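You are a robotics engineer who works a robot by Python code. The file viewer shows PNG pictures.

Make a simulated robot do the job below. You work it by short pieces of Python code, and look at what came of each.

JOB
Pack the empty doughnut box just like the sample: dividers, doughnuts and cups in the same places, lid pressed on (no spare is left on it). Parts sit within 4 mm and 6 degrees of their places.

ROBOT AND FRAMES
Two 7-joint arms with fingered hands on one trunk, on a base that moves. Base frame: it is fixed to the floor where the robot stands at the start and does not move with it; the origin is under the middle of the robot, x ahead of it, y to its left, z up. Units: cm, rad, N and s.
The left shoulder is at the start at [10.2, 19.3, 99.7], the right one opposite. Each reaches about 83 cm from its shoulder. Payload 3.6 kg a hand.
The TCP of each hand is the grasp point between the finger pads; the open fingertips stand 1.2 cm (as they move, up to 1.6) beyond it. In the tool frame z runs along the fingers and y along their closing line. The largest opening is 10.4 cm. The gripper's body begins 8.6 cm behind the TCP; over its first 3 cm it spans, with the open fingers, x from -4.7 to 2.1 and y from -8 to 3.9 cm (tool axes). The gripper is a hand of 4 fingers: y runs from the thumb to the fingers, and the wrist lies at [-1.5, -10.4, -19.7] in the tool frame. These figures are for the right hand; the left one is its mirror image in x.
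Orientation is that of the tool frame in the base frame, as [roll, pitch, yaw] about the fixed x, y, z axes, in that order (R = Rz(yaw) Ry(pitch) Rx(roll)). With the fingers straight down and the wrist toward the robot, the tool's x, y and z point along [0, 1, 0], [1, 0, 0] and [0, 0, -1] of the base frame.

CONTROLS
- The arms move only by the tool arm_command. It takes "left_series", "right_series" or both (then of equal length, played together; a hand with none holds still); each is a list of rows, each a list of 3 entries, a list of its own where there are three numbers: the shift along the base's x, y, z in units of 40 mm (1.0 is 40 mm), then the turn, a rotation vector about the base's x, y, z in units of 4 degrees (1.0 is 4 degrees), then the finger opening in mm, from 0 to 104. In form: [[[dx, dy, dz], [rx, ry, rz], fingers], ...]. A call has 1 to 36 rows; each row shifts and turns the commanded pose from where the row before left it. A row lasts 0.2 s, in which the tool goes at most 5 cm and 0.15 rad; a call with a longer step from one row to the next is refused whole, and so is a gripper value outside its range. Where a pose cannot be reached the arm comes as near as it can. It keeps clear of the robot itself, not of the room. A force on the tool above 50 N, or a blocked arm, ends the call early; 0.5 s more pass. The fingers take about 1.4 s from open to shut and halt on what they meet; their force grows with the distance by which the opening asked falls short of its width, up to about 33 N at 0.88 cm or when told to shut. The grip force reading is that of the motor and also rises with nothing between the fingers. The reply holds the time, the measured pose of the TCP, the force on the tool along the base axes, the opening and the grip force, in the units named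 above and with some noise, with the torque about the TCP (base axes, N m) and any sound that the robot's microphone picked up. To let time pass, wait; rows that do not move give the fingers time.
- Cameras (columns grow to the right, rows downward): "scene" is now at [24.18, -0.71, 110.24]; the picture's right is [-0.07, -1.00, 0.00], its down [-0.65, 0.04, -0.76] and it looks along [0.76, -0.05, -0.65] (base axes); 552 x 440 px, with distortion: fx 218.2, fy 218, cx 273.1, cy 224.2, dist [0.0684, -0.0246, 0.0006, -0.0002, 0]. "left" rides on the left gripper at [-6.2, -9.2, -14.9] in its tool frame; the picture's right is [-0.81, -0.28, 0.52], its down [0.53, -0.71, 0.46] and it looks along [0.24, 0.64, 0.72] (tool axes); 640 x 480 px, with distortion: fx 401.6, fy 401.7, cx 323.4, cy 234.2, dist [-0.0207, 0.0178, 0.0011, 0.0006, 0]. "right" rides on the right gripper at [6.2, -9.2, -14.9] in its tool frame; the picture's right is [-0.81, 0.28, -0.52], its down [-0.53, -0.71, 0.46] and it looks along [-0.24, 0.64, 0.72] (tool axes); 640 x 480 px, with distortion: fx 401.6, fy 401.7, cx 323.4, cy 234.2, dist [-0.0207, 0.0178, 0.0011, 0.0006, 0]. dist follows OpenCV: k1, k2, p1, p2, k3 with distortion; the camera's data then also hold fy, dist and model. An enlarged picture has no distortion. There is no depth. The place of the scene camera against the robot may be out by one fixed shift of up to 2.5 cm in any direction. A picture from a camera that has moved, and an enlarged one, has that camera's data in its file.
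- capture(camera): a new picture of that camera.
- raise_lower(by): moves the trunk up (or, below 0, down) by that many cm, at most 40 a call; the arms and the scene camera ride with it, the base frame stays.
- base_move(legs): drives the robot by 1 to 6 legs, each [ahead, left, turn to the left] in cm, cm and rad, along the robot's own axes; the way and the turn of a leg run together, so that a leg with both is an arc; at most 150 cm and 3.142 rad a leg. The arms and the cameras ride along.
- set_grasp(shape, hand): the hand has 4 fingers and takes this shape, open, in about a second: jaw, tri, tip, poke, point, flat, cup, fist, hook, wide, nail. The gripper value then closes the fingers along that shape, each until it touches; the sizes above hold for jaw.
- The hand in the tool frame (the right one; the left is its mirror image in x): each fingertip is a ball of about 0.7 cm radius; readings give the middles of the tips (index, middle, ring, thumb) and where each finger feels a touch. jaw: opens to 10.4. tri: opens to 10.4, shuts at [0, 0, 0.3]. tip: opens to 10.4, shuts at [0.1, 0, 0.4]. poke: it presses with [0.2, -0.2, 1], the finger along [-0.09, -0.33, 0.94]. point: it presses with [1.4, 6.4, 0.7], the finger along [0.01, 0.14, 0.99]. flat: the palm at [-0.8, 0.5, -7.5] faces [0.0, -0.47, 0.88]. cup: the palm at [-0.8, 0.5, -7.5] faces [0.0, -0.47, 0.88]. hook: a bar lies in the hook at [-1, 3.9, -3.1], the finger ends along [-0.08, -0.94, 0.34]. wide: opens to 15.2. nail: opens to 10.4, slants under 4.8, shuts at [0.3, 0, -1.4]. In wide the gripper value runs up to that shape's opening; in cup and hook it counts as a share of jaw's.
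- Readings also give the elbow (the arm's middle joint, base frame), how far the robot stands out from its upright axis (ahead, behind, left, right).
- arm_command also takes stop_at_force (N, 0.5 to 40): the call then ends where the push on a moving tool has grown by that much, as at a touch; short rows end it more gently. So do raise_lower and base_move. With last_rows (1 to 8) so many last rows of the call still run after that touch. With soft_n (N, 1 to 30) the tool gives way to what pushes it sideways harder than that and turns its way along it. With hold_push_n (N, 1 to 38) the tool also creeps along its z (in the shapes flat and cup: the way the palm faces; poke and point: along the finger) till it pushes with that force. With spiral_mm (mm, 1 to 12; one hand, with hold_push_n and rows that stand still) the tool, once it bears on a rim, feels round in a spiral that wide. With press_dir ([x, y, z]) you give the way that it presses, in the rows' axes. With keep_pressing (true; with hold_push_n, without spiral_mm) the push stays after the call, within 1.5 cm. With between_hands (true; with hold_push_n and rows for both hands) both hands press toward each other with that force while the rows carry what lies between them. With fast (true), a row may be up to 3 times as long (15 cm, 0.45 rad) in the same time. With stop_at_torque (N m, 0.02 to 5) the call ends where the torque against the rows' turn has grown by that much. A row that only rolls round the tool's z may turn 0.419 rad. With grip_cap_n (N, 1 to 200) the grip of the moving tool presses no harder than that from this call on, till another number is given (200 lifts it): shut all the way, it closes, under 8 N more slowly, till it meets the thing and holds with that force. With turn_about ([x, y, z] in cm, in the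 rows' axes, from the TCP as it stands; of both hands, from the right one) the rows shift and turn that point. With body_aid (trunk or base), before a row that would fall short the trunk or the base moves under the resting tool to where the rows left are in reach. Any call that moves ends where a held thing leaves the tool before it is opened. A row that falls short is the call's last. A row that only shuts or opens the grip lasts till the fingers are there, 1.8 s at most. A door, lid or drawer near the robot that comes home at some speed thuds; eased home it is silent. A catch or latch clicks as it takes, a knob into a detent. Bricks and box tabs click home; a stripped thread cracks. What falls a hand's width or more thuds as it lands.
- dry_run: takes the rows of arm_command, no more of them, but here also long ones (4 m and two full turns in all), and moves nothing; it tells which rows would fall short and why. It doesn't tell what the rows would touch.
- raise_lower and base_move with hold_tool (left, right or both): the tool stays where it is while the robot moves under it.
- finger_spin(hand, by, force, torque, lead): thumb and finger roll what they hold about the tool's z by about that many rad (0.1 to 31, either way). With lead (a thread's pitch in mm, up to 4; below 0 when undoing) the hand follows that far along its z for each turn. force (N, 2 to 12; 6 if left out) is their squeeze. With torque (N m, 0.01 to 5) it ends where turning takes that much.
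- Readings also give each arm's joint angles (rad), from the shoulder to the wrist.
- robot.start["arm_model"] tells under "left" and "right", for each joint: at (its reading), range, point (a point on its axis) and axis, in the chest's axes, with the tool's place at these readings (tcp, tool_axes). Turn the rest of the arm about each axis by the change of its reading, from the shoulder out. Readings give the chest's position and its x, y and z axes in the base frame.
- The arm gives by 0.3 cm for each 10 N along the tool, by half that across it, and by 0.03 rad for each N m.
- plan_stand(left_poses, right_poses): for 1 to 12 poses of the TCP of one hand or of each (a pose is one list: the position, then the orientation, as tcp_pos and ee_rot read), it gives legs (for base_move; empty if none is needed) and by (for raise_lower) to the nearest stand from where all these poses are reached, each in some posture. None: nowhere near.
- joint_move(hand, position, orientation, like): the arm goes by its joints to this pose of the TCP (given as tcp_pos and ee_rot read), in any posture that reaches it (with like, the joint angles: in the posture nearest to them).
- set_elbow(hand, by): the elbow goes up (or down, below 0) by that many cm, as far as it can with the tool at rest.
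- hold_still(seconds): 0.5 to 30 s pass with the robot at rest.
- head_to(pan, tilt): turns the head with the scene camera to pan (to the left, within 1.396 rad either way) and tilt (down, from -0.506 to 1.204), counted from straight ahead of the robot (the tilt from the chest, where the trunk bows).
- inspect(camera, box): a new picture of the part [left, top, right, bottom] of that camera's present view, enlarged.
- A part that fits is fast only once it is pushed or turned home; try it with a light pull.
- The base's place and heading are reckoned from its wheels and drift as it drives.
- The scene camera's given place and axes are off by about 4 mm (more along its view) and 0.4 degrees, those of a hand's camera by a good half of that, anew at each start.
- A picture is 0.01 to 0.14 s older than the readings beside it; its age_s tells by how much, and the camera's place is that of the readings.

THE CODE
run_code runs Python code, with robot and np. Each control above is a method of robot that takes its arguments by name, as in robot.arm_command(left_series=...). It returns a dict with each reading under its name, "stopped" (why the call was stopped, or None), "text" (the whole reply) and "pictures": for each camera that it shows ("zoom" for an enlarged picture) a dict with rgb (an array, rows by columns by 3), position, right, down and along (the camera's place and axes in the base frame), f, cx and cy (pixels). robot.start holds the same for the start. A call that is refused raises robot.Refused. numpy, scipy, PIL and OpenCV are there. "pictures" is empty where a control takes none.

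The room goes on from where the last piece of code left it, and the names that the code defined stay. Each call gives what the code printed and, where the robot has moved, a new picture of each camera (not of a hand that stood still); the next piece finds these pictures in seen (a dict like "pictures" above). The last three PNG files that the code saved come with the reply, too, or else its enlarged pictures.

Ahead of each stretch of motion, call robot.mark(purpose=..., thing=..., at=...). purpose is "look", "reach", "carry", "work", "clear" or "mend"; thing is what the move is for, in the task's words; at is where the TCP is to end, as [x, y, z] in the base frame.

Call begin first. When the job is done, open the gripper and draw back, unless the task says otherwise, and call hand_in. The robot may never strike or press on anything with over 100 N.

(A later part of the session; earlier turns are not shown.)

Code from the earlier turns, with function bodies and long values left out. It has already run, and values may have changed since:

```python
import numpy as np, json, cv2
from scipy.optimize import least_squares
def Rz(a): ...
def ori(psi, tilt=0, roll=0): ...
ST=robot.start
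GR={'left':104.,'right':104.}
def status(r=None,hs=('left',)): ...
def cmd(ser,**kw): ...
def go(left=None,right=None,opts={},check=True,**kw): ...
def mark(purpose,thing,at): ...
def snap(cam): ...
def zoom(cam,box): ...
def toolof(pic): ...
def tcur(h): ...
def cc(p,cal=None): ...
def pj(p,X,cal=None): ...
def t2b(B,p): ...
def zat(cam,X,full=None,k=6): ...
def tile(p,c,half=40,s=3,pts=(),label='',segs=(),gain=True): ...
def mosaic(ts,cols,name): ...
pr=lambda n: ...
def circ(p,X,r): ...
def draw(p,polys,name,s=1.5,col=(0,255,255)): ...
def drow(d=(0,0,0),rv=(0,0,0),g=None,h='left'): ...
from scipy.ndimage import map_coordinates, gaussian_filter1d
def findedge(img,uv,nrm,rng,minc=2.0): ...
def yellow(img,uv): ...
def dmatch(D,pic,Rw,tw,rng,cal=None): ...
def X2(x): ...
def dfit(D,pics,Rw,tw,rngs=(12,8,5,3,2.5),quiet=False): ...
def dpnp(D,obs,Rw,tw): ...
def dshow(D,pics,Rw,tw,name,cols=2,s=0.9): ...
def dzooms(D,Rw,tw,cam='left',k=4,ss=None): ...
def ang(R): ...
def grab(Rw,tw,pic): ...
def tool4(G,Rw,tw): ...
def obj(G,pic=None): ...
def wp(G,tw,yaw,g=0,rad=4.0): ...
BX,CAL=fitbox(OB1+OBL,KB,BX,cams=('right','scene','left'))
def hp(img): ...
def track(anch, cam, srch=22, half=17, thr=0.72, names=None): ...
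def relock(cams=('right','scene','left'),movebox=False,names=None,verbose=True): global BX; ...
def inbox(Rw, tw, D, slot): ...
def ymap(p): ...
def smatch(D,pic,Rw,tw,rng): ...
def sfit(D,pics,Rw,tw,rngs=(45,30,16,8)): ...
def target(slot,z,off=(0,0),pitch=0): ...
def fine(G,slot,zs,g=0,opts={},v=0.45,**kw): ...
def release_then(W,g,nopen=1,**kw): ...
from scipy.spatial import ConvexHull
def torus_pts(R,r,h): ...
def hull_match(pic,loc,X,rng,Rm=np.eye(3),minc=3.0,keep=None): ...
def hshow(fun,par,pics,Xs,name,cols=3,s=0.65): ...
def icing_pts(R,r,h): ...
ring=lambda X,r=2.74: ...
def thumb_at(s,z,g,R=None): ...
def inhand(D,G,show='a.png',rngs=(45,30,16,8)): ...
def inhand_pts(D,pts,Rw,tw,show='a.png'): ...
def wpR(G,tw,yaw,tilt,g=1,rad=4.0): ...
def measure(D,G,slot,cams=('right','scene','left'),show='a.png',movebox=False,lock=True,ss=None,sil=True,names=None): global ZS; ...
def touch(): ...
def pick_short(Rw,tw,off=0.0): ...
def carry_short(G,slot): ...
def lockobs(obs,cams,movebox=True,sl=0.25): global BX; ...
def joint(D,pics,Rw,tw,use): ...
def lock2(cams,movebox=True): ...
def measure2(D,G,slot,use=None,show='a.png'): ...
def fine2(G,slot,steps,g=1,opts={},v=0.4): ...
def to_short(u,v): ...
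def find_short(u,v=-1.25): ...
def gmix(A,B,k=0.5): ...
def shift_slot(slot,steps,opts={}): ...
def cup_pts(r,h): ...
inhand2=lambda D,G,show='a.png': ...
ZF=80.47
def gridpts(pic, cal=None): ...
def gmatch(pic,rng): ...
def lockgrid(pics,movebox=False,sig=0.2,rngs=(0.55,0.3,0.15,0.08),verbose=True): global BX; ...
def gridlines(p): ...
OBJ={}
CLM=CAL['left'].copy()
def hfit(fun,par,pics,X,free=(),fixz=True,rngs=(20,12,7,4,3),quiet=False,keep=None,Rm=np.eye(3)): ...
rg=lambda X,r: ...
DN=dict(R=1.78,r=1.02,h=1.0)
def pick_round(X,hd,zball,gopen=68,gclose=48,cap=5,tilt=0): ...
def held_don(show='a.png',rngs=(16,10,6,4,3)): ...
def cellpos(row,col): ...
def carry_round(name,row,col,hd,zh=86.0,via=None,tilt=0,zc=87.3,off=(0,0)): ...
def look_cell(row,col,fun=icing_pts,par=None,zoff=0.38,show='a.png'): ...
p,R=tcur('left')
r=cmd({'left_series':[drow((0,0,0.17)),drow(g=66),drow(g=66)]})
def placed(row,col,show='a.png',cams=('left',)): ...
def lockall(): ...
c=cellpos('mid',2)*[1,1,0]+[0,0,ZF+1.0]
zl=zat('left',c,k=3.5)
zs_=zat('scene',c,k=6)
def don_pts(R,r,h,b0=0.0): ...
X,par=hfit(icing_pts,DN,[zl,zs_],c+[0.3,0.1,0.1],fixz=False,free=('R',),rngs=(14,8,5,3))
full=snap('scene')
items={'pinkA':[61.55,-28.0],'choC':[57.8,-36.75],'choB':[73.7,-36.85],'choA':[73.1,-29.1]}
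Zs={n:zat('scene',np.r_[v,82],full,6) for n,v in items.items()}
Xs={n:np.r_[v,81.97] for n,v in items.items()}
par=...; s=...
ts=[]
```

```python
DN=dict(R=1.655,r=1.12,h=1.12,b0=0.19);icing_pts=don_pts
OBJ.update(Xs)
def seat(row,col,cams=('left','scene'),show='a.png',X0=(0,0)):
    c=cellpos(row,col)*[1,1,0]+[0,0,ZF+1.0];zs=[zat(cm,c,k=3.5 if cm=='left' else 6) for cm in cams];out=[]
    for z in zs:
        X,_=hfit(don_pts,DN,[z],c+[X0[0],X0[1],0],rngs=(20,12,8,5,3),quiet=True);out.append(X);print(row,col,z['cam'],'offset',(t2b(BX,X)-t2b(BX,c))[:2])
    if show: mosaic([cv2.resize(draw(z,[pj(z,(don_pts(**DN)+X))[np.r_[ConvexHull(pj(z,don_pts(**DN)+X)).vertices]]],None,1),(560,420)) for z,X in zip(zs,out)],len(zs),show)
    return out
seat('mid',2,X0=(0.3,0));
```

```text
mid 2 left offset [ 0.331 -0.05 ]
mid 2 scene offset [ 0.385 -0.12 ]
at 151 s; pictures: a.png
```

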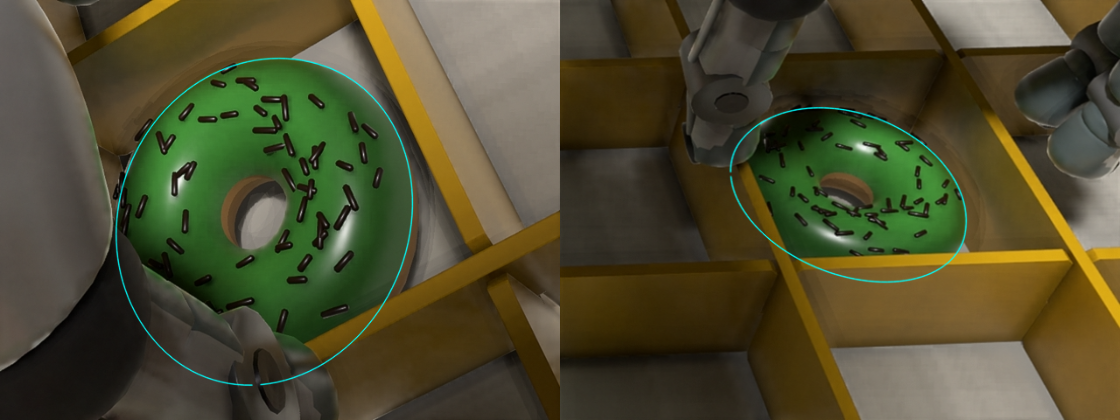

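```python
def tip_pose(pt,hd,g,which='thumb'):
    R=ori(hd+BX['yaw']);off=np.array([0,-(g/20+0.72),0.32]);return np.array(pt)-R@off,R
# hand camera's lock tells how the reported tool pose is off here
def tool_err():
    z=snap('left');p,R=z['tool'];cal=dict(CAL);cal['left']=CLM
    pt,Rt=toolof(cc(z));p0_,R0__=toolof(cc(z,cal));return pt-p0_
print('tool err',tool_err())
c=cellpos('mid',2)*[1,1,0];eu=Rz(np.radians(BX['yaw']))@[1,0,0];ev=Rz(np.radians(BX['yaw']))@[0,1,0]
hole=c+0.33*eu-0.06*ev
p0,R0_=tcur('left');a,R=tip_pose(hole+[0,0,85.2],-90,52);b,_=tip_pose(hole+[0,0,82.4],-90,52)
mark('mend','green doughnut',b)
go([(p0+[0,-0.4,0.45],R0_,62,0.5),(a,R,52,0.6),(a-[0,0,1.2],R,52)],v=1.0,ease=1)
p,R=tcur('left');print(ST['left_fingertips'])
zl=zat('left',hole+[0,0,82.5],k=3);zs_=zat('scene',hole+[0,-2,83],k=4.5)
tp=p+R@np.array(ST['left_fingertips'][3]);print(tp-hole)
mosaic([draw(zl,[circ(zl,tp,0.7)],None,0.85)[:400,:540],draw(zs_,[circ(zs_,tp,0.7)],None,1.0)[:400,:540]],2,'a.png')
```

```text
tool err [ 0.048 -0.061  0.059]
>> left joints allow a turn about the tool's z of: [1.222, -2.094]
left t 152.5 p [ 62.041 -60.619  84.303] hd/tilt/roll [-91.255  -0.168   0.186] F [-0.876 -0.179  0.1  ] M [ 0.019 -0.005 -0.01 ] w 5.15 gf 0.0
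[[-0.86, 3.36, 0.39], [0.85, 3.36, 0.39], [2.46, -0.69, -5.48], [0.02, -3.39, 0.34]]
[-0.08   0.046 83.973]
at 153 s; pictures: scene, left, a.png
```

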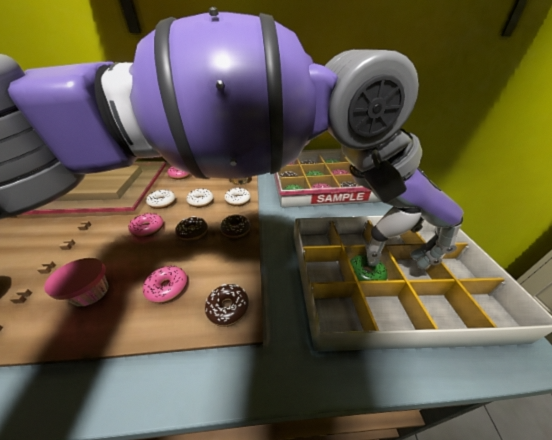

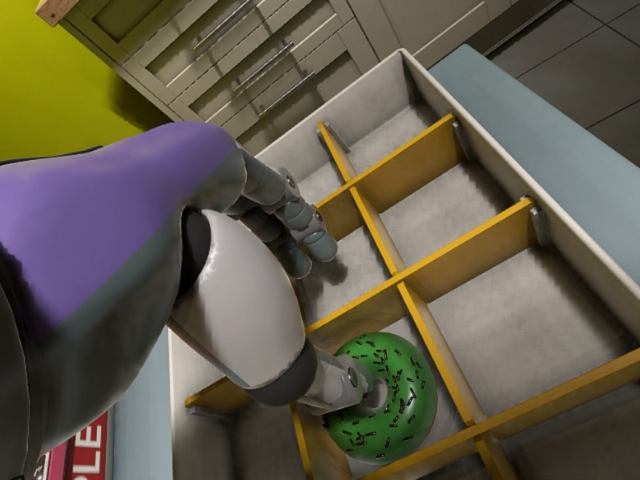

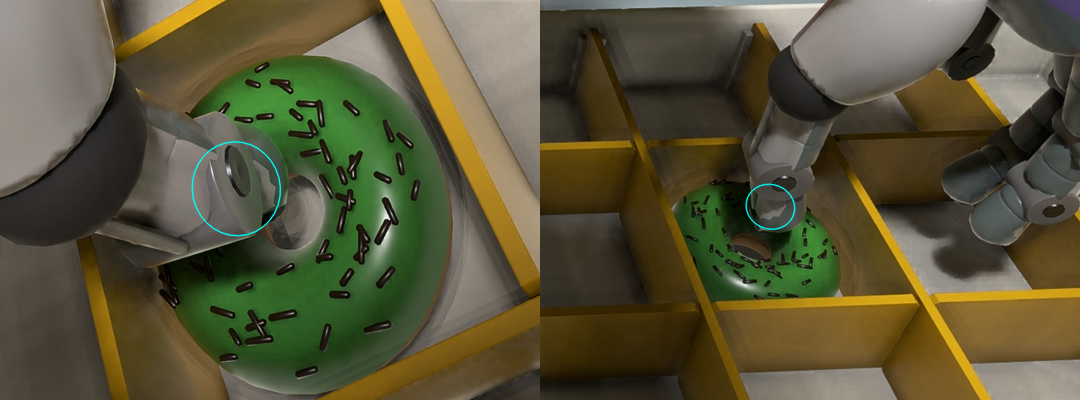

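```python
r=cmd({'left_series':[drow((0.05,0.08,-0.4)),drow((0,0,-0.45)),drow((0,0,-0.35)),drow((0,0,-0.2)),drow((0,0,-0.15))]},stop_at_force=1.5);status(r);print(touch())
if r['stopped']: cmd({'left_series':[drow((0,0,0.15))]})
r=cmd({'left_series':[drow(-0.15*eu),drow(-0.18*eu),drow(-0.12*eu)]},stop_at_force=3);status(r);print(touch())
lockall();seat('mid',2,X0=(0.1,0));
```

```text
>> left joints allow a turn about the tool's z of: [1.222, -2.094]
left t 153.8 p [ 62.091 -60.644  82.912] hd/tilt/roll [-91.296  -0.048   0.278] F [ 0.29  -0.078  0.9  ] M [0.046 0.019 0.02 ] w 5.15 gf 0.1
[None, None, None, [-0.37, -3.63, 0.9]]
>> left joints allow a turn about the tool's z of: [1.222, -2.094]
left t 154.7 p [ 61.757 -60.631  82.786] hd/tilt/roll [-91.249  -0.085   0.276] F [-0.252 -0.554 -0.1  ] M [ 0.004 -0.022  0.03 ] w 5.19 gf 0.0
None
grid right n 326 in<0.04 1.00 box moved [-0.009  0.009  0.001]
grid scene n 299 in<0.04 1.00 cal [-0.062 -0.031  0.285 -0.223 -0.16   0.569]
grid left n 140 in<0.04 1.00 cal [ 0.069  0.26   0.066 -0.283 -0.091  0.198]
mid 2 left offset [0.036 0.056]
mid 2 scene offset [0.023 0.017]
at 155 s; pictures: scene, left, a.png
```

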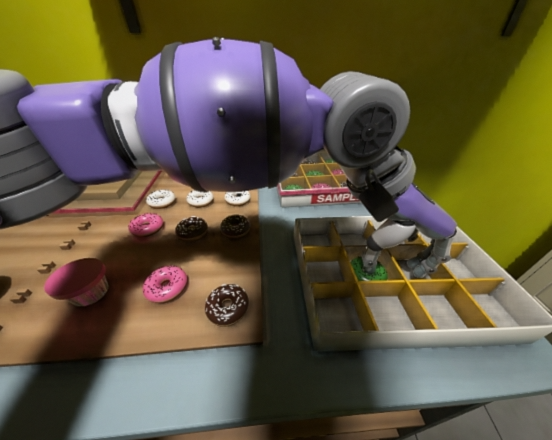

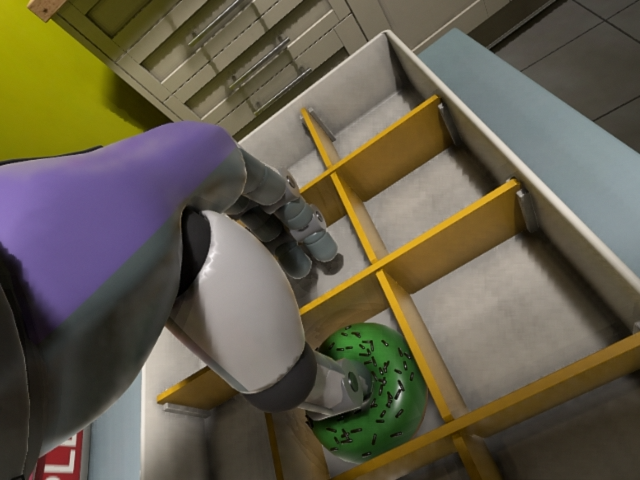

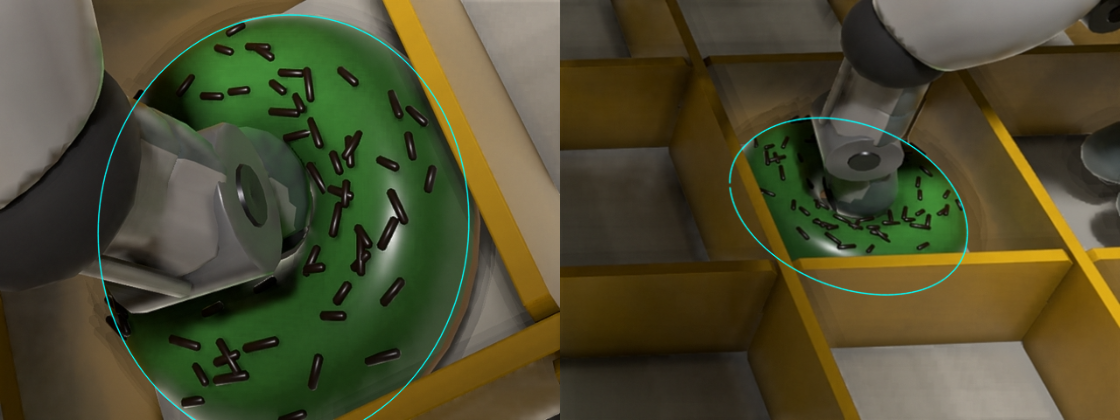

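```python
def reach_round(name,X,hd,via=None,zh=85.6,up=None,g=70,tilt=0,zc=88.0):
    p0,R0_=tcur('left');R=ori(hd,tilt);e=np.array([X[0],X[1],zh]);d=(p0-e)*[1,1,0];d/=np.linalg.norm(d)
    mark('clear',name if up is None else up,p0*[1,1,0]+[0,0,zc]);
    W=[(p0*[1,1,0]+[0,0,zc-0.6],R0_,GR['left'],1.5)]
    if via: W+=[(np.array(v[0],float),v[1],g,12) for v in via]
    W+=[(e*[1,1,0]+d*1.5+[0,0,zc],R,g,2.0),(e,R,g)]
    mark('reach',name,[X[0],X[1],82.4]);go(W,v=3.3,w=0.12,ease=2);CAL['left']=CLM.copy()
def find_don(X,show='a.png'):
    X=np.array([X[0],X[1],81.97]);zl=zat('left',X,k=3.3);Xl,_=hfit(don_pts,DN,[zl],X,rngs=(36,24,14,8,5,3));Xf,_=hfit(don_pts,DN,[zl],Xl,fixz=False,rngs=(8,5,3))
    hshow(don_pts,DN,[zl],Xl,show,1,0.7);return Xl,Xf
reach_round('chocolate doughnut',OBJ['choC'],-90)
Xl,Xf=find_don(OBJ['choC'])
```

```text
>> left joints allow a turn about the tool's z of: [3.142, -0.698]
left t 157.3 p [ 57.659 -36.715  85.5  ] hd/tilt/roll [-90.468   0.313  -0.377] F [ 0.129  0.483 -0.6  ] M [ 0.017 -0.015  0.   ] w 7.22 gf 0.1
[ 57.701 -36.578  81.97 ] {'R': 1.655, 'r': 1.12, 'h': 1.12, 'b0': 0.19} n 84 in<1.5 0.96
[ 57.693 -36.554  82.013] {'R': 1.655, 'r': 1.12, 'h': 1.12, 'b0': 0.19} n 87 in<1.5 0.94
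at 157 s; pictures: scene, left, a.png
```

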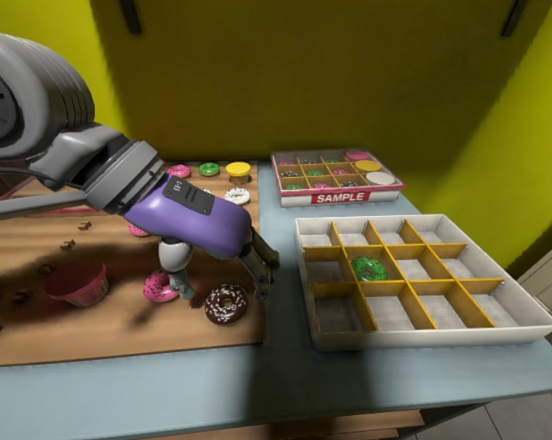

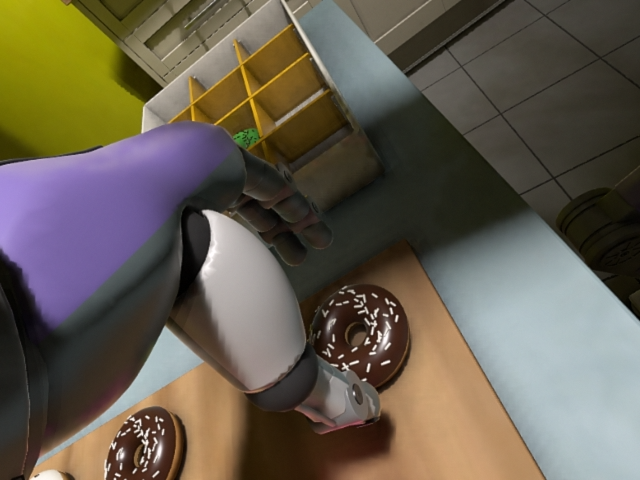

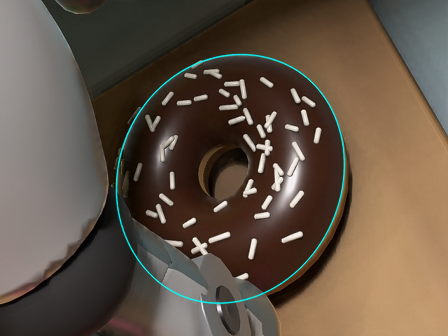

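```python
def pick_round(X,hd,zball,gopen=68,gclose=46,cap=4,tilt=0):
    R=ori(hd,tilt);p=np.array([X[0],X[1],zball])-R@np.array([0,-0.05,0.35])
    go([(p+[0,0,1.8],R,gopen,1.0),(p,R,gopen)],opts=dict(stop_at_force=3),v=0.5,w=0.05,ease=1,check=False)
    r=cmd({'left_series':[drow(g=gclose)]},grip_cap_n=cap);status(r);print(ST['left_fingertips'],touch())
    t_=touch();assert t_ and t_[0] and t_[1] and t_[3],'not all tips touch'
def look_cell(row,col,fun=None,par=None,zoff=0.35,show='a.png',cams=('left','scene','right')):
    fun=fun or don_pts;par=par or DN;c=cellpos(row,col)+[0,0,4.2]
    lockall();c=cellpos(row,col)+[0,0,4.2]
    p,R=tcur('left');X=p+R@np.array([0.05,-0.1,zoff]);zs=[zat(cm,X,k=3 if cm=='left' else 5) for cm in cams]
    Xl,_=hfit(fun,par,zs[:1],X,fixz=False,rngs=(16,10,6,4,3),quiet=True)
    Xa,_=hfit(fun,par,zs,Xl,fixz=False,rngs=(14,8,5,3),quiet=True)
    hshow(fun,par,zs,Xa,show)
    print('offset from cell: left only',(Xl-c)[:2],Xl[2].round(2),' all',(Xa-c)[:2],Xa[2].round(2),' tool',(p-c)[:2],'in tool',R.T@(Xa-p));return Xa
pick_round(Xl,-90,82.15)
carry_round('chocolate doughnut','near',3,-89,off=(-0.05,-0.1))
Xa=look_cell('near',3)
```

```text
>> left joints allow a turn about the tool's z of: [3.142, -0.698]
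left t 159.2 p [ 57.665 -36.684  82.644] hd/tilt/roll [-89.849  -0.257   0.048] F [-0.354  0.612 -0.2  ] M [-0.01   0.003  0.01 ] w 7.06 gf 0.1
>> left joints allow a turn about the tool's z of: [3.142, -0.698]
left t 160.3 p [ 57.674 -36.671  82.655] hd/tilt/roll [-89.828  -0.261   0.059] F [ 0.857  0.495 -0.3  ] M [-0.004  0.022  0.01 ] w 5.03 gf 4.3
[[-0.95, 3.07, 0.36], [0.85, 3.1, 0.43], [2.47, -0.65, -5.81], [0.02, -3.38, 0.33]] [[-0.66, 2.5, 0.32], [0.7, 2.45, 0.43], None, [0.14, -2.75, 0.25]]
>> left joints allow a turn about the tool's z of: [1.222, -1.745]
left t 163.6 p [ 55.201 -63.561  85.953] hd/tilt/roll [-89.936  -0.111  -0.083] F [-0.483  0.129 -0.6  ] M [-0.022 -0.004  0.02 ] w 4.76 gf 4.2
[[-0.9, 3.02, 0.43], [0.76, 3.02, 0.31], [2.5, -0.64, -6.21], [0.02, -3.38, 0.33]] [[-0.69, 2.42, 0.41], [0.83, 2.5, 0.38], None, [0.15, -2.83, 0.25]]
grid right n 381 in<0.04 0.97 box moved [ 0.011  0.002 -0.04 ]
grid scene n 314 in<0.04 0.99 cal [-0.072 -0.039  0.279 -0.238 -0.175  0.557]
grid left n 41 in<0.04 1.00 cal [-0.026  0.143  0.149 -0.234 -0.108  0.184]
offset from cell: left only [ 0.13 -0.01] 85.27  all [ 0.158 -0.049] 85.2  tool [-0.042 -0.015] in tool [0.201 0.035 0.75 ]
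at 164 s; pictures: scene, left, a.png
```

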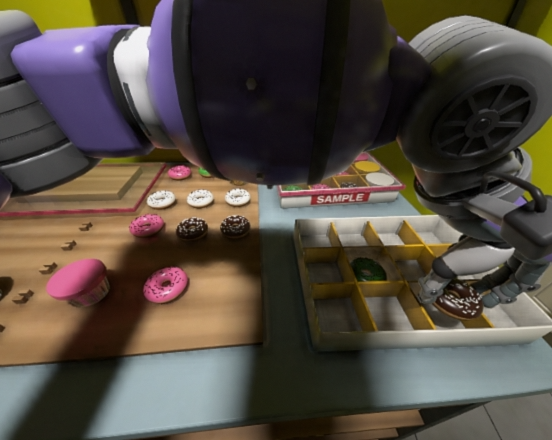

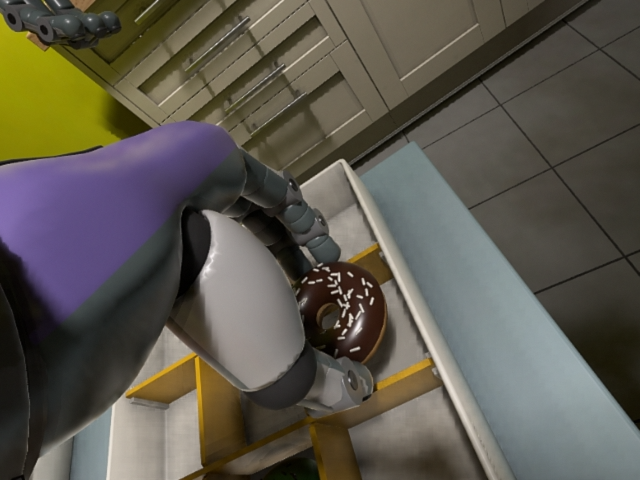

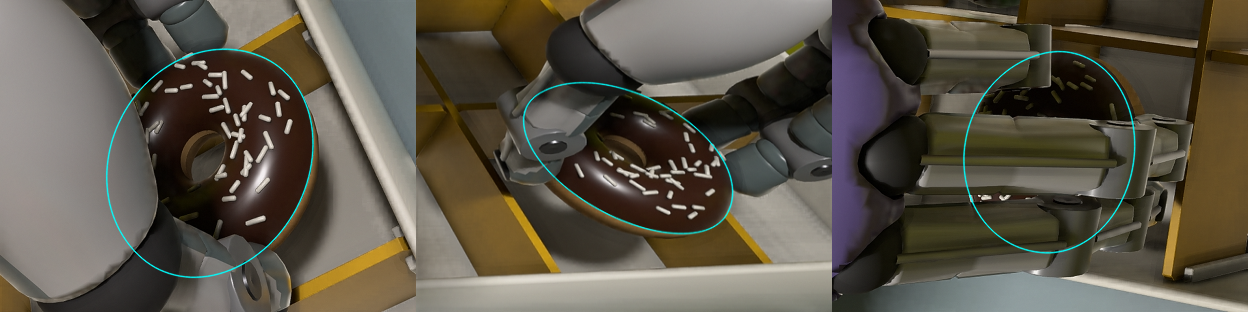

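```python
def set_down(name,row,col,Xa,ztcp=85.15,gopen=66,check=True,cams=('left','scene')):
    p,R=tcur('left');d=-(Xa-cellpos(row,col))[:2];dz=ztcp-p[2];n=max(3,int(np.ceil(abs(dz)/0.35)))
    rows=[drow((d[0]*(0.6,0.4)[i] if i<2 else 0,d[1]*(0.6,0.4)[i] if i<2 else 0,dz/n)) for i in range(n)]
    r=cmd({'left_series':rows},stop_at_force=2);status(r)
    mark('clear',name,p+[0,0,dz])
    r=cmd({'left_series':[drow(g=gopen)]});status(r)
    if check: lockall();return seat(row,col,cams)
set_down('chocolate doughnut','near',3,Xa);
```

```text
>> left joints allow a turn about the tool's z of: [1.222, -1.571]
left t 164.5 p [ 55.15  -63.626  85.137] hd/tilt/roll [-90.406   0.039  -0.09 ] F [-0.412  0.007 -0.1  ] M [-0.007  0.012  0.   ] w 4.76 gf 3.9
>> left joints allow a turn about the tool's z of: [1.222, -1.571]
left t 165.8 p [ 55.141 -63.621  85.15 ] hd/tilt/roll [-90.397   0.04   -0.057] F [ 0.102 -1.166 -0.7  ] M [ 0.    0.   -0.01] w 6.79 gf 0.1
grid right n 408 in<0.04 0.93 box moved [ 0.011 -0.006  0.072]
grid scene n 343 in<0.04 0.99 cal [-0.084 -0.035  0.268 -0.242 -0.179  0.557]
grid left n 48 in<0.04 0.98 cal [ 0.049  0.183  0.115 -0.217 -0.128  0.203]
near 3 left offset [ 0.086 -0.029]
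near 3 scene offset [0.09  0.097]
at 166 s; pictures: scene, left, a.png
```

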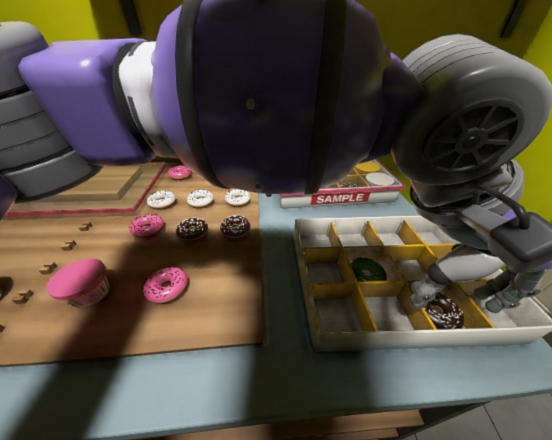

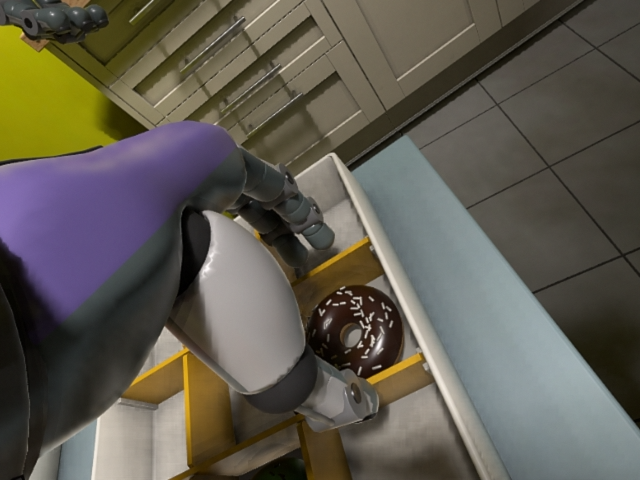

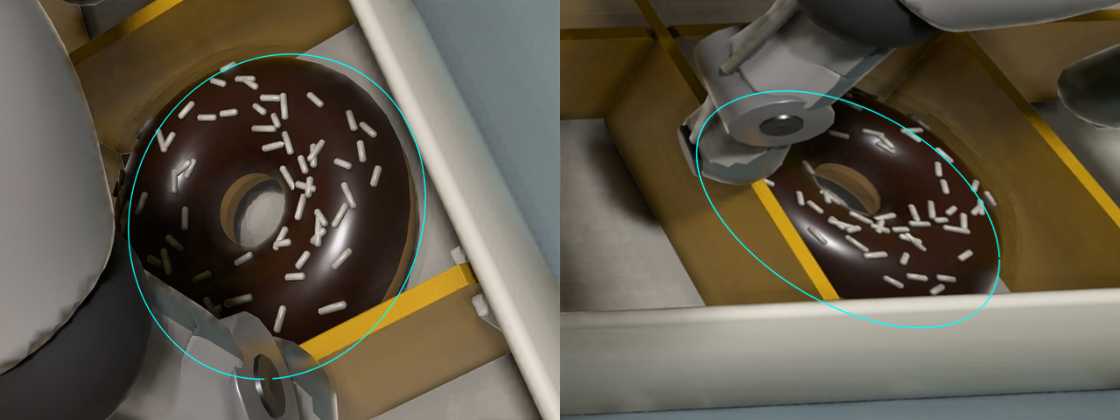

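```python
def bsearch(z,c,par=None,fun=None,span=0.55,step=0.035):
    par=par or DN;fun=fun or don_pts
    loc=fun(**par);uv=pj(z,loc+c);hv=ConvexHull(uv).vertices;P3=loc[hv]
    q=uv[hv];tg=np.roll(q,-1,0)-np.roll(q,1,0);w=np.linalg.norm(tg,axis=1);tg/=w[:,None];n=np.c_[tg[:,1],-tg[:,0]]
    im=np.log(z['rgb'].astype(np.float32)+12);im=cv2.GaussianBlur(im,(0,0),1.3)
    gx=cv2.Sobel(im,cv2.CV_32F,1,0,ksize=3)/8;gy=cv2.Sobel(im,cv2.CV_32F,0,1,ksize=3)/8
    ds=np.arange(-span,span+1e-6,step);best=(-1,None);J=[(pj(z,P3+c+e)-q) for e in ([1e-1,0,0],[0,1e-1,0])]
    for a in ds:
        for b in ds:
            u=q+J[0]*a*10+J[1]*b*10;co=[u[:,1],u[:,0]]
            g=np.sqrt(sum((map_coordinates(gx[...,k],co,order=1)*n[:,0]+map_coordinates(gy[...,k],co,order=1)*n[:,1])**2 for k in range(3)))
            s=(np.minimum(g,0.12)*w).sum()
            if s>best[0]: best=(s,c+[a,b,0])
    return best[1]
def seat(row,col,cams=('left','scene'),show='a.png',fun=None,par=None,zc=1.0):
    fun=fun or don_pts;par=par or DN
    c=cellpos(row,col)*[1,1,0]+[0,0,ZF+zc];zs=[zat(cm,c,k=3.5 if cm=='left' else 6) for cm in cams];out=[]
    for z in zs:
        X=bsearch(z,c,par,fun);X,_=hfit(fun,par,[z],X,rngs=(3,),quiet=True);out.append(X);print(row,col,z['cam'],'offset',(t2b(BX,X)-t2b(BX,c))[:2])
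    if show:
        ts=[]
        for z,X in zip(zs,out):
            uv=pj(z,fun(**par)+X);hv=ConvexHull(uv).vertices;ts.append(cv2.resize(draw(z,[uv[np.r_[hv,hv[0]]]],None,1),(560,420)))
        mosaic(ts,len(zs),show)
    return out
seat('near',3);
```

```text
near 3 left offset [ 0.337 -0.096]
near 3 scene offset [ 0.389 -0.159]
at 166 s; pictures: a.png
```

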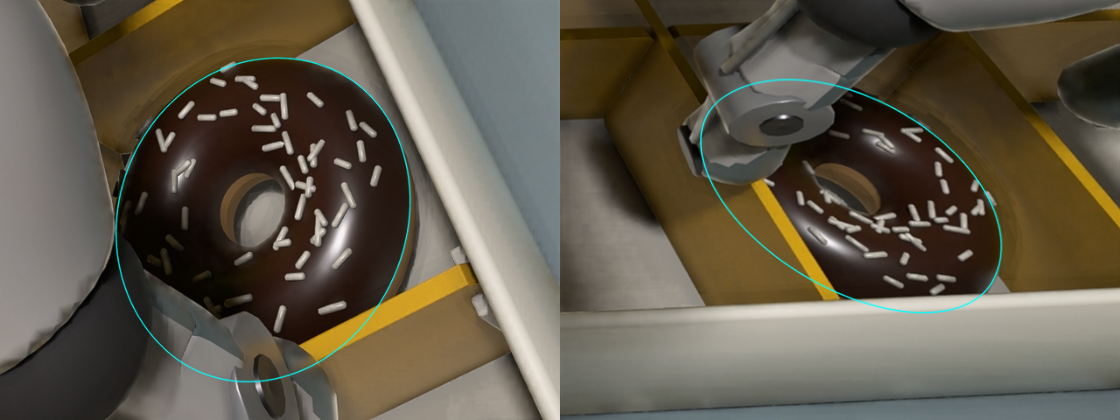

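```python
import inspect as _i
print(BX, eu, ev)
print(tcur('left'))
```

```text
{'u': np.float64(61.8275439322489), 'v': np.float64(-60.4530259007387), 'yaw': np.float64(-1.257695202506821), 'z': 79.7, 'W': np.float64(19.788866408295203), 'L': np.float64(26.243639379538603), 'H': np.float64(4.726525653958082), 'hr': np.float64(3.7213487839768717), 'pu': np.float64(6.498521604072657), 'pv': np.float64(6.507518170822905), 's': np.float64(0.6977501335074636), 'iw': np.float64(0.4577729475647159), 'il': np.float64(0.45022345279738935)} [ 1.    -0.023  0.   ] [0.023 1.    0.   ]
(array([ 55.141, -63.621,  85.15 ]), array([[ 1.   , -0.007, -0.001],
       [-0.007, -1.   , -0.001],
       [-0.001,  0.001, -1.   ]]))
at 166 s; pictures: none, as the robot has not moved
```

```python
print(DN, OBJ)
print(ST['text'])
lockall(); out=seat('near',3)
a=snap('scene');b=snap('right');c_=snap('left')
mosaic([cv2.resize(a['rgb'],(640,480)),b['rgb'],c_['rgb']],3,'b.png')
```

```text
{'R': 1.655, 'r': 1.12, 'h': 1.12, 'b0': 0.19} {'pinkA': array([ 61.515, -28.108,  81.97 ]), 'pinkB': array([ 74.782, -20.877,  82.3  ]), 'choA': array([ 73.005, -29.196,  81.97 ]), 'choB': array([ 73.216, -36.879,  81.97 ]), 'choC': array([ 57.772, -36.795,  81.97 ]), 'grnA': array([ 66.198, -36.661,  81.97 ])}
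time: 165.8
left_tcp_pos: [69.72, -47.14, 85.17]
left_ee_rot: [3.141, 0.003, 0.254]
left_wrist_force: [0.4, -1.1, -0.7]
left_mean force: [0.1, -0.1, -0.09]
left_moment: [0.0, 0.0, -0.01]
left_grip_width: 6.79
left_finger_force: 0.1
left_shape: tri
left_fingertips: [[-0.94, 4.08, 0.44], [0.8, 3.95, 0.4], [2.43, -0.66, -5.55], [-0.06, -4.19, 0.36]]
left_joint angles: [2.356, 0.024, -1.539, 1.787, 1.559, -0.944, 0.244]
left_elbow: [63.81, -8.2, 104.13]
right_tcp_pos: [79.25, -67.18, 97.98]
right_ee_rot: [-2.378, -0.566, 1.307]
right_wrist_force: [0.0, -0.1, 0.1]
right_mean force: [0.02, 0.09, 0.07]
right_moment: [-0.01, 0.02, -0.03]
right_grip_width: 3.96
right_finger_force: 0.0
right_shape: jaw
right_fingertips: [[0.63, 2.68, 0.4], [-1.15, 2.71, 0.46], [-2.7, 2.89, -0.06], [0.04, -2.84, 0.28]]
right_joint angles: [2.302, 1.473, -1.131, 1.307, -1.091, 1.93, -2.595]
right_elbow: [56.29, -79.83, 101.94]
left joints allow a turn about the tool's z of: [1.222, -1.571]
trunk travel left (down, up): [-22.8, 30.8]
robot x, y, heading: [28.74, -34.93, 0.255]
stands out: [48.4, 29.4, 26.0, 65.2]
chest position: [36.81, -32.87, 101.6]
chest axes: [[0.7654, 0.1975, -0.6125], [-0.2498, 0.9683, 0.0], [0.5931, 0.153, 0.7905]]
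head pan, tilt: [-0.068, 0.707]
grid right n 407 in<0.04 0.94 box moved [-0.     0.001  0.001]
grid scene n 338 in<0.04 0.99 cal [-0.091 -0.035  0.26  -0.245 -0.181  0.557]
grid left n 57 in<0.04 0.96 cal [ 0.053  0.18   0.105 -0.216 -0.132  0.204]
near 3 left offset [ 0.327 -0.099]
near 3 scene offset [ 0.385 -0.158]
at 166 s; pictures: a.png, b.png
```

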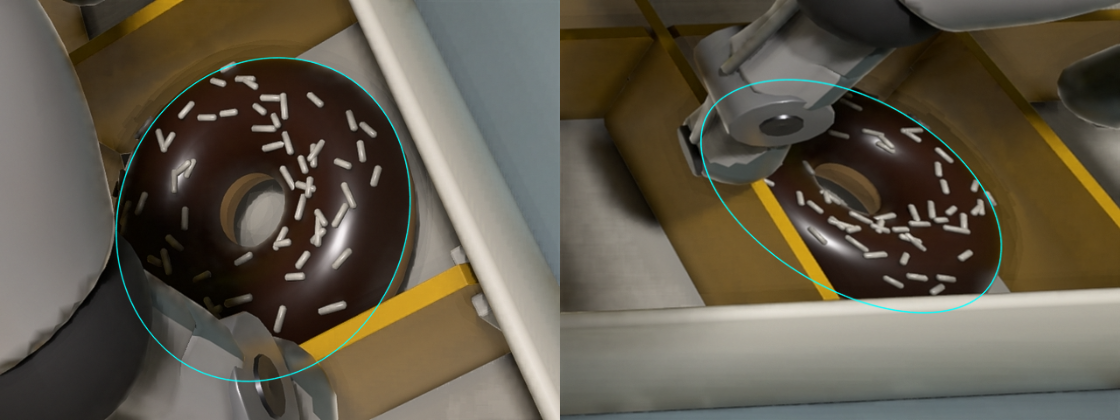

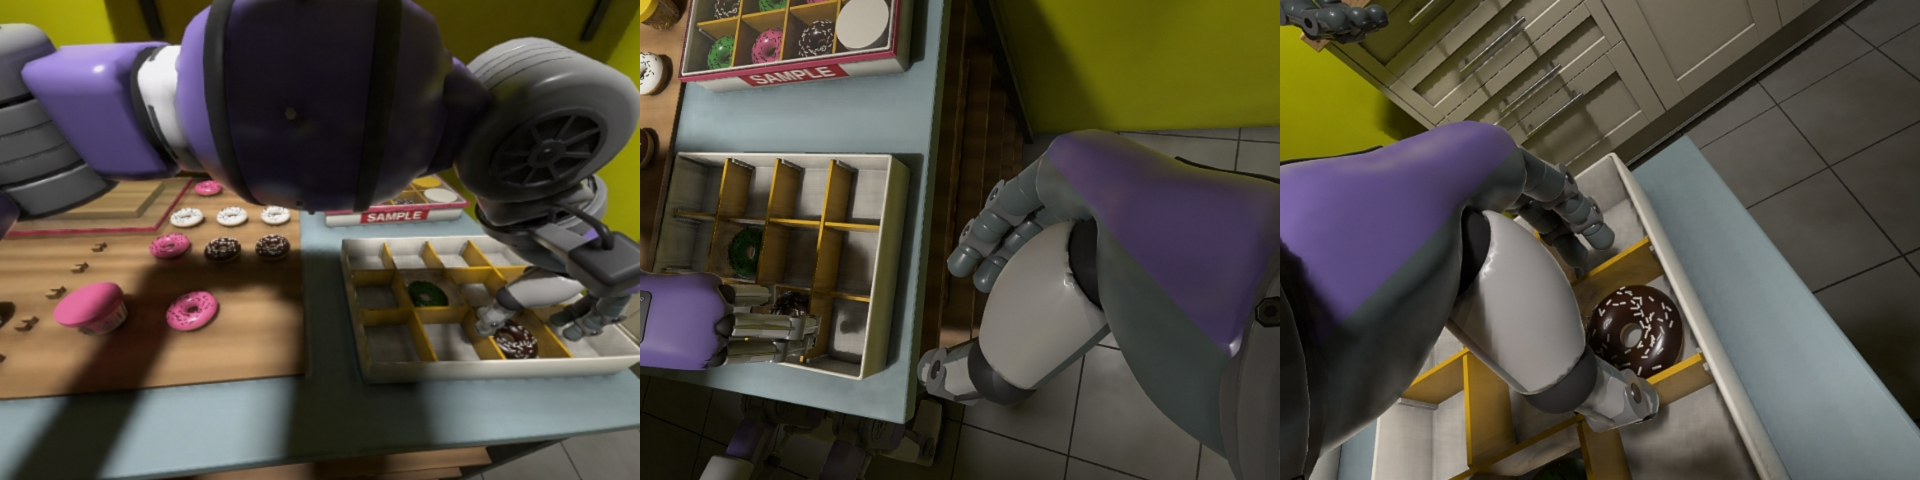

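```python
c=cellpos('near',3);hole=c*[1,1,0]+0.34*eu-0.12*ev+0.08*ev
p0,R0_=tcur('left')
pa,R=tip_pose(hole+[0,0,85.25],-90,52);pb,_=tip_pose(hole+[0,0,82.45],-90,52)
print(p0,pa,pb)
mark('mend','chocolate doughnut',pb)
go([(p0+[0,0,0.45],R0_,66,0.3),(pa,R,52,0.5),(pa-[0,0,0.9],R,52)],v=1.2,w=0.05,ease=1)
r=go([(pb,R,52)],opts=dict(stop_at_force=1.5),v=0.5,w=0.05,ease=1,check=False)
print(ST['left_fingertips'],touch())
lockall();out=seat('near',3)
```

```text
[ 55.141 -63.621  85.15 ] [ 55.524 -66.925  85.57 ] [ 55.524 -66.925  82.77 ]
>> left joints allow a turn about the tool's z of: [1.047, -1.396]
left t 167.2 p [ 55.472 -66.943  84.622] hd/tilt/roll [-90.933   0.043  -0.141] F [-0.085 -0.702  0.1  ] M [ 0.058 -0.016 -0.04 ] w 5.23 gf 0.2
>> left joints allow a turn about the tool's z of: [1.047, -1.222]
left t 168.6 p [ 55.381 -66.887  82.798] hd/tilt/roll [-91.342  -0.061  -0.11 ] F [ 0.231 -0.683  1.2  ] M [ 0.048 -0.013  0.06 ] w 5.23 gf 0.1
[[-0.89, 3.28, 0.36], [0.94, 3.25, 0.39], [2.5, -0.72, -5.49], [-0.02, -3.42, 0.37]] [None, None, None, [-0.17, -3.63, 0.87]]
grid right n 354 in<0.04 0.99 box moved [-0.008  0.005 -0.007]
grid scene n 391 in<0.04 1.00 cal [-0.097 -0.031  0.255 -0.249 -0.182  0.554]
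grid left n 45 in<0.04 1.00 cal [-0.003  0.238  0.117 -0.197 -0.12   0.19 ]
near 3 left offset [0.264 0.096]
near 3 scene offset [0.335 0.044]
at 169 s; pictures: scene, left, a.png
```

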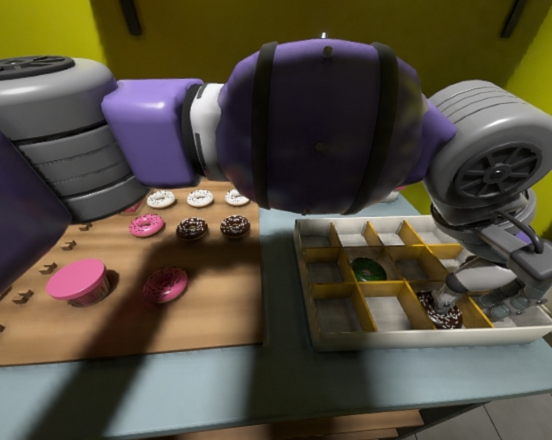

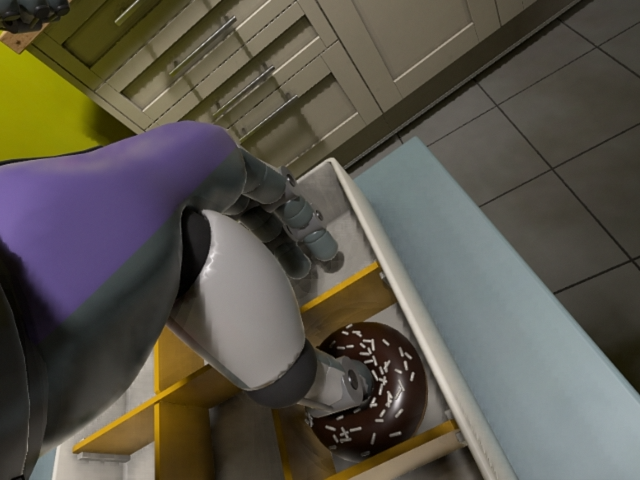

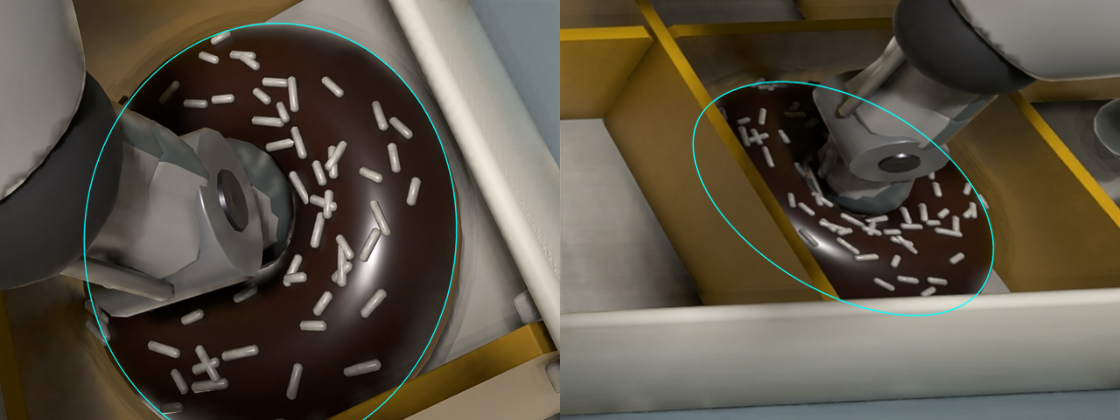

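```python
d=-0.32*eu-0.06*ev
r=cmd({'left_series':[drow(d/2),drow(d/2)]},stop_at_force=3);status(r);print(touch())
lockall();out=seat('near',3)
```

```text
>> left joints allow a turn about the tool's z of: [1.047, -1.222]
left t 169.2 p [ 55.176 -66.975  82.708] hd/tilt/roll [-91.343  -0.204  -0.178] F [0.136 0.895 0.8  ] M [ 0.014 -0.024 -0.02 ] w 5.25 gf 0.0
[None, None, None, [-0.34, -3.33, 0.81]]
grid right n 340 in<0.04 0.99 box moved [-0.006 -0.006  0.002]
grid scene n 384 in<0.04 0.99 cal [-0.1   -0.022  0.248 -0.251 -0.183  0.555]
grid left n 38 in<0.04 1.00 cal [-0.059  0.271  0.055 -0.186 -0.103  0.184]
near 3 left offset [0.128 0.091]
near 3 scene offset [0.216 0.031]
at 169 s; pictures: scene, a.png
```

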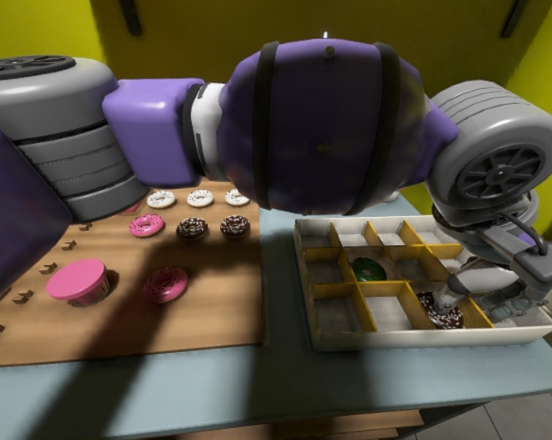

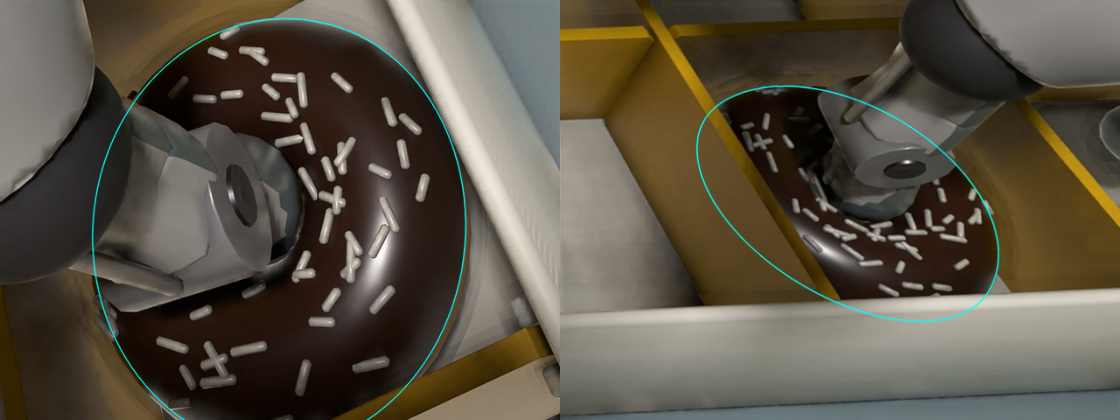

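```python
reach_round('chocolate doughnut',OBJ['choB'],0,up='chocolate doughnut')
Xl,Xf=find_don(OBJ['choB'])
```

```text
>> left joints allow a turn about the tool's z of: [3.665, -2.269]
left t 173.3 p [ 73.205 -36.613  85.713] hd/tilt/roll [-0.217  0.038  0.06 ] F [-0.342 -0.116 -1.3  ] M [ 0.019 -0.005  0.02 ] w 6.98 gf 0.0
[ 73.338 -36.823  81.97 ] {'R': 1.655, 'r': 1.12, 'h': 1.12, 'b0': 0.19} n 102 in<1.5 0.97
[ 73.306 -36.836  82.032] {'R': 1.655, 'r': 1.12, 'h': 1.12, 'b0': 0.19} n 103 in<1.5 0.97
at 173 s; pictures: scene, left, a.png
```

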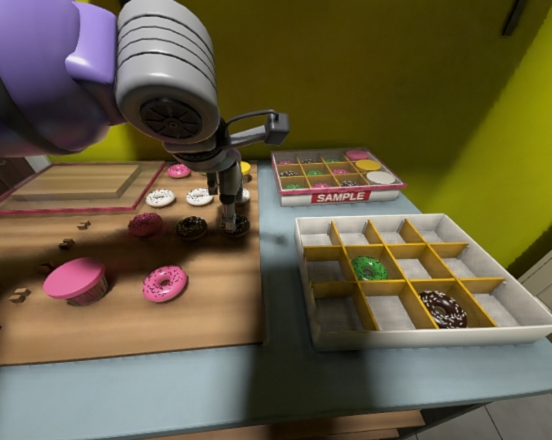

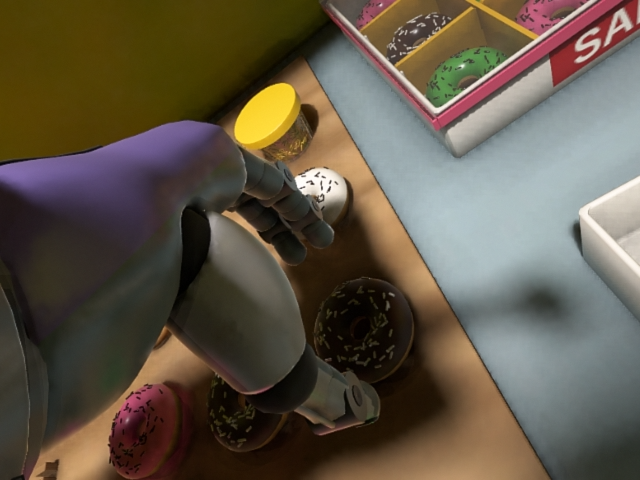

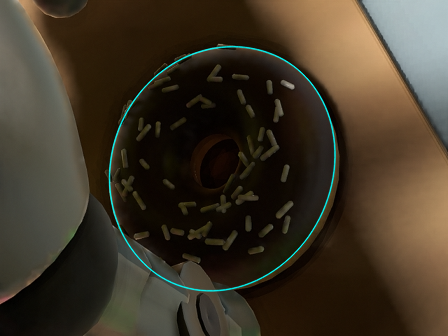

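```python
z1=zat('left',[74.5,-20.9,82],k=4);z2=zat('scene',[74.5,-20.9,82],k=6)
mosaic([cv2.resize(z1['rgb'],(640,480)),cv2.resize(z2['rgb'],(640,480))],2,'a.png')
```

```text
at 173 s; pictures: a.png
```

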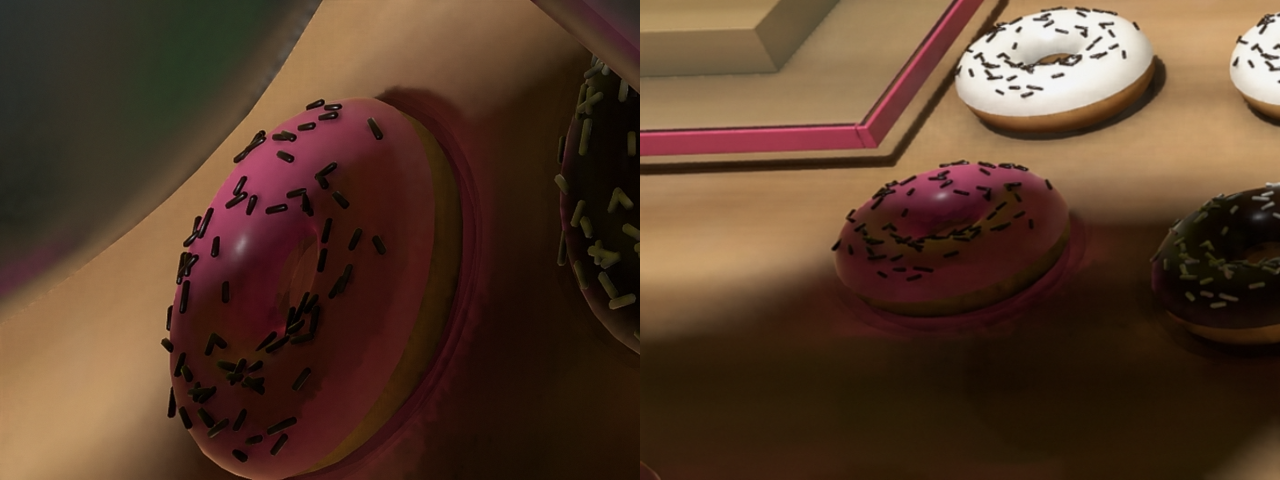

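```python
X=(Xl+Xf)/2;X[2]=81.97
pick_round(X,0,82.15)
carry_round('chocolate doughnut','mid',1,0)
Xa=look_cell('mid',1)
```

```text
>> left joints allow a turn about the tool's z of: [3.84, -2.269]
left t 175.2 p [ 73.436 -37.01   82.585] hd/tilt/roll [-0.113 -0.028  0.092] F [-0.547  0.664  0.   ] M [-0.026  0.017  0.01 ] w 6.9 gf 0.0
>> left joints allow a turn about the tool's z of: [3.84, -2.269]
left t 176.5 p [ 73.414 -37.015  82.605] hd/tilt/roll [-0.119 -0.031  0.093] F [-0.367 -0.212 -0.2  ] M [ 0.008  0.029 -0.01 ] w 4.96 gf 4.0
[[-0.93, 3.2, 0.38], [0.91, 3.25, 0.36], [2.44, -0.7, -5.78], [0.02, -3.22, 0.34]] [[-0.72, 2.62, 0.34], [0.69, 2.8, 0.38], None, [0.04, -2.65, 0.23]]
>> left joints allow a turn about the tool's z of: [4.363, -1.745]
left t 179.2 p [ 62.    -50.666  85.807] hd/tilt/roll [-1.203  0.158  0.203] F [ 1.178 -0.626 -0.1  ] M [0.012 0.007 0.01 ] w 4.92 gf 3.9
[[-0.95, 3.09, 0.42], [0.91, 3.25, 0.36], [2.51, -0.68, -6.09], [0.02, -3.22, 0.34]] [[-0.74, 2.6, 0.38], [0.77, 2.7, 0.42], None, [0.12, -2.59, 0.32]]
grid right n 355 in<0.04 1.00 box moved [ 0.01   0.002 -0.003]
grid scene n 278 in<0.04 0.98 cal [-0.091 -0.027  0.24  -0.254 -0.187  0.56 ]
grid left n 187 in<0.04 1.00 cal [ 0.158  0.213  0.06  -0.192 -0.207  0.214]
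offset from cell: left only [-0.101  0.188] 85.33  all [0.    0.222] 85.16  tool [-0.039  0.037] in tool [0.184 0.034 0.646]
at 179 s; pictures: scene, left, a.png
```

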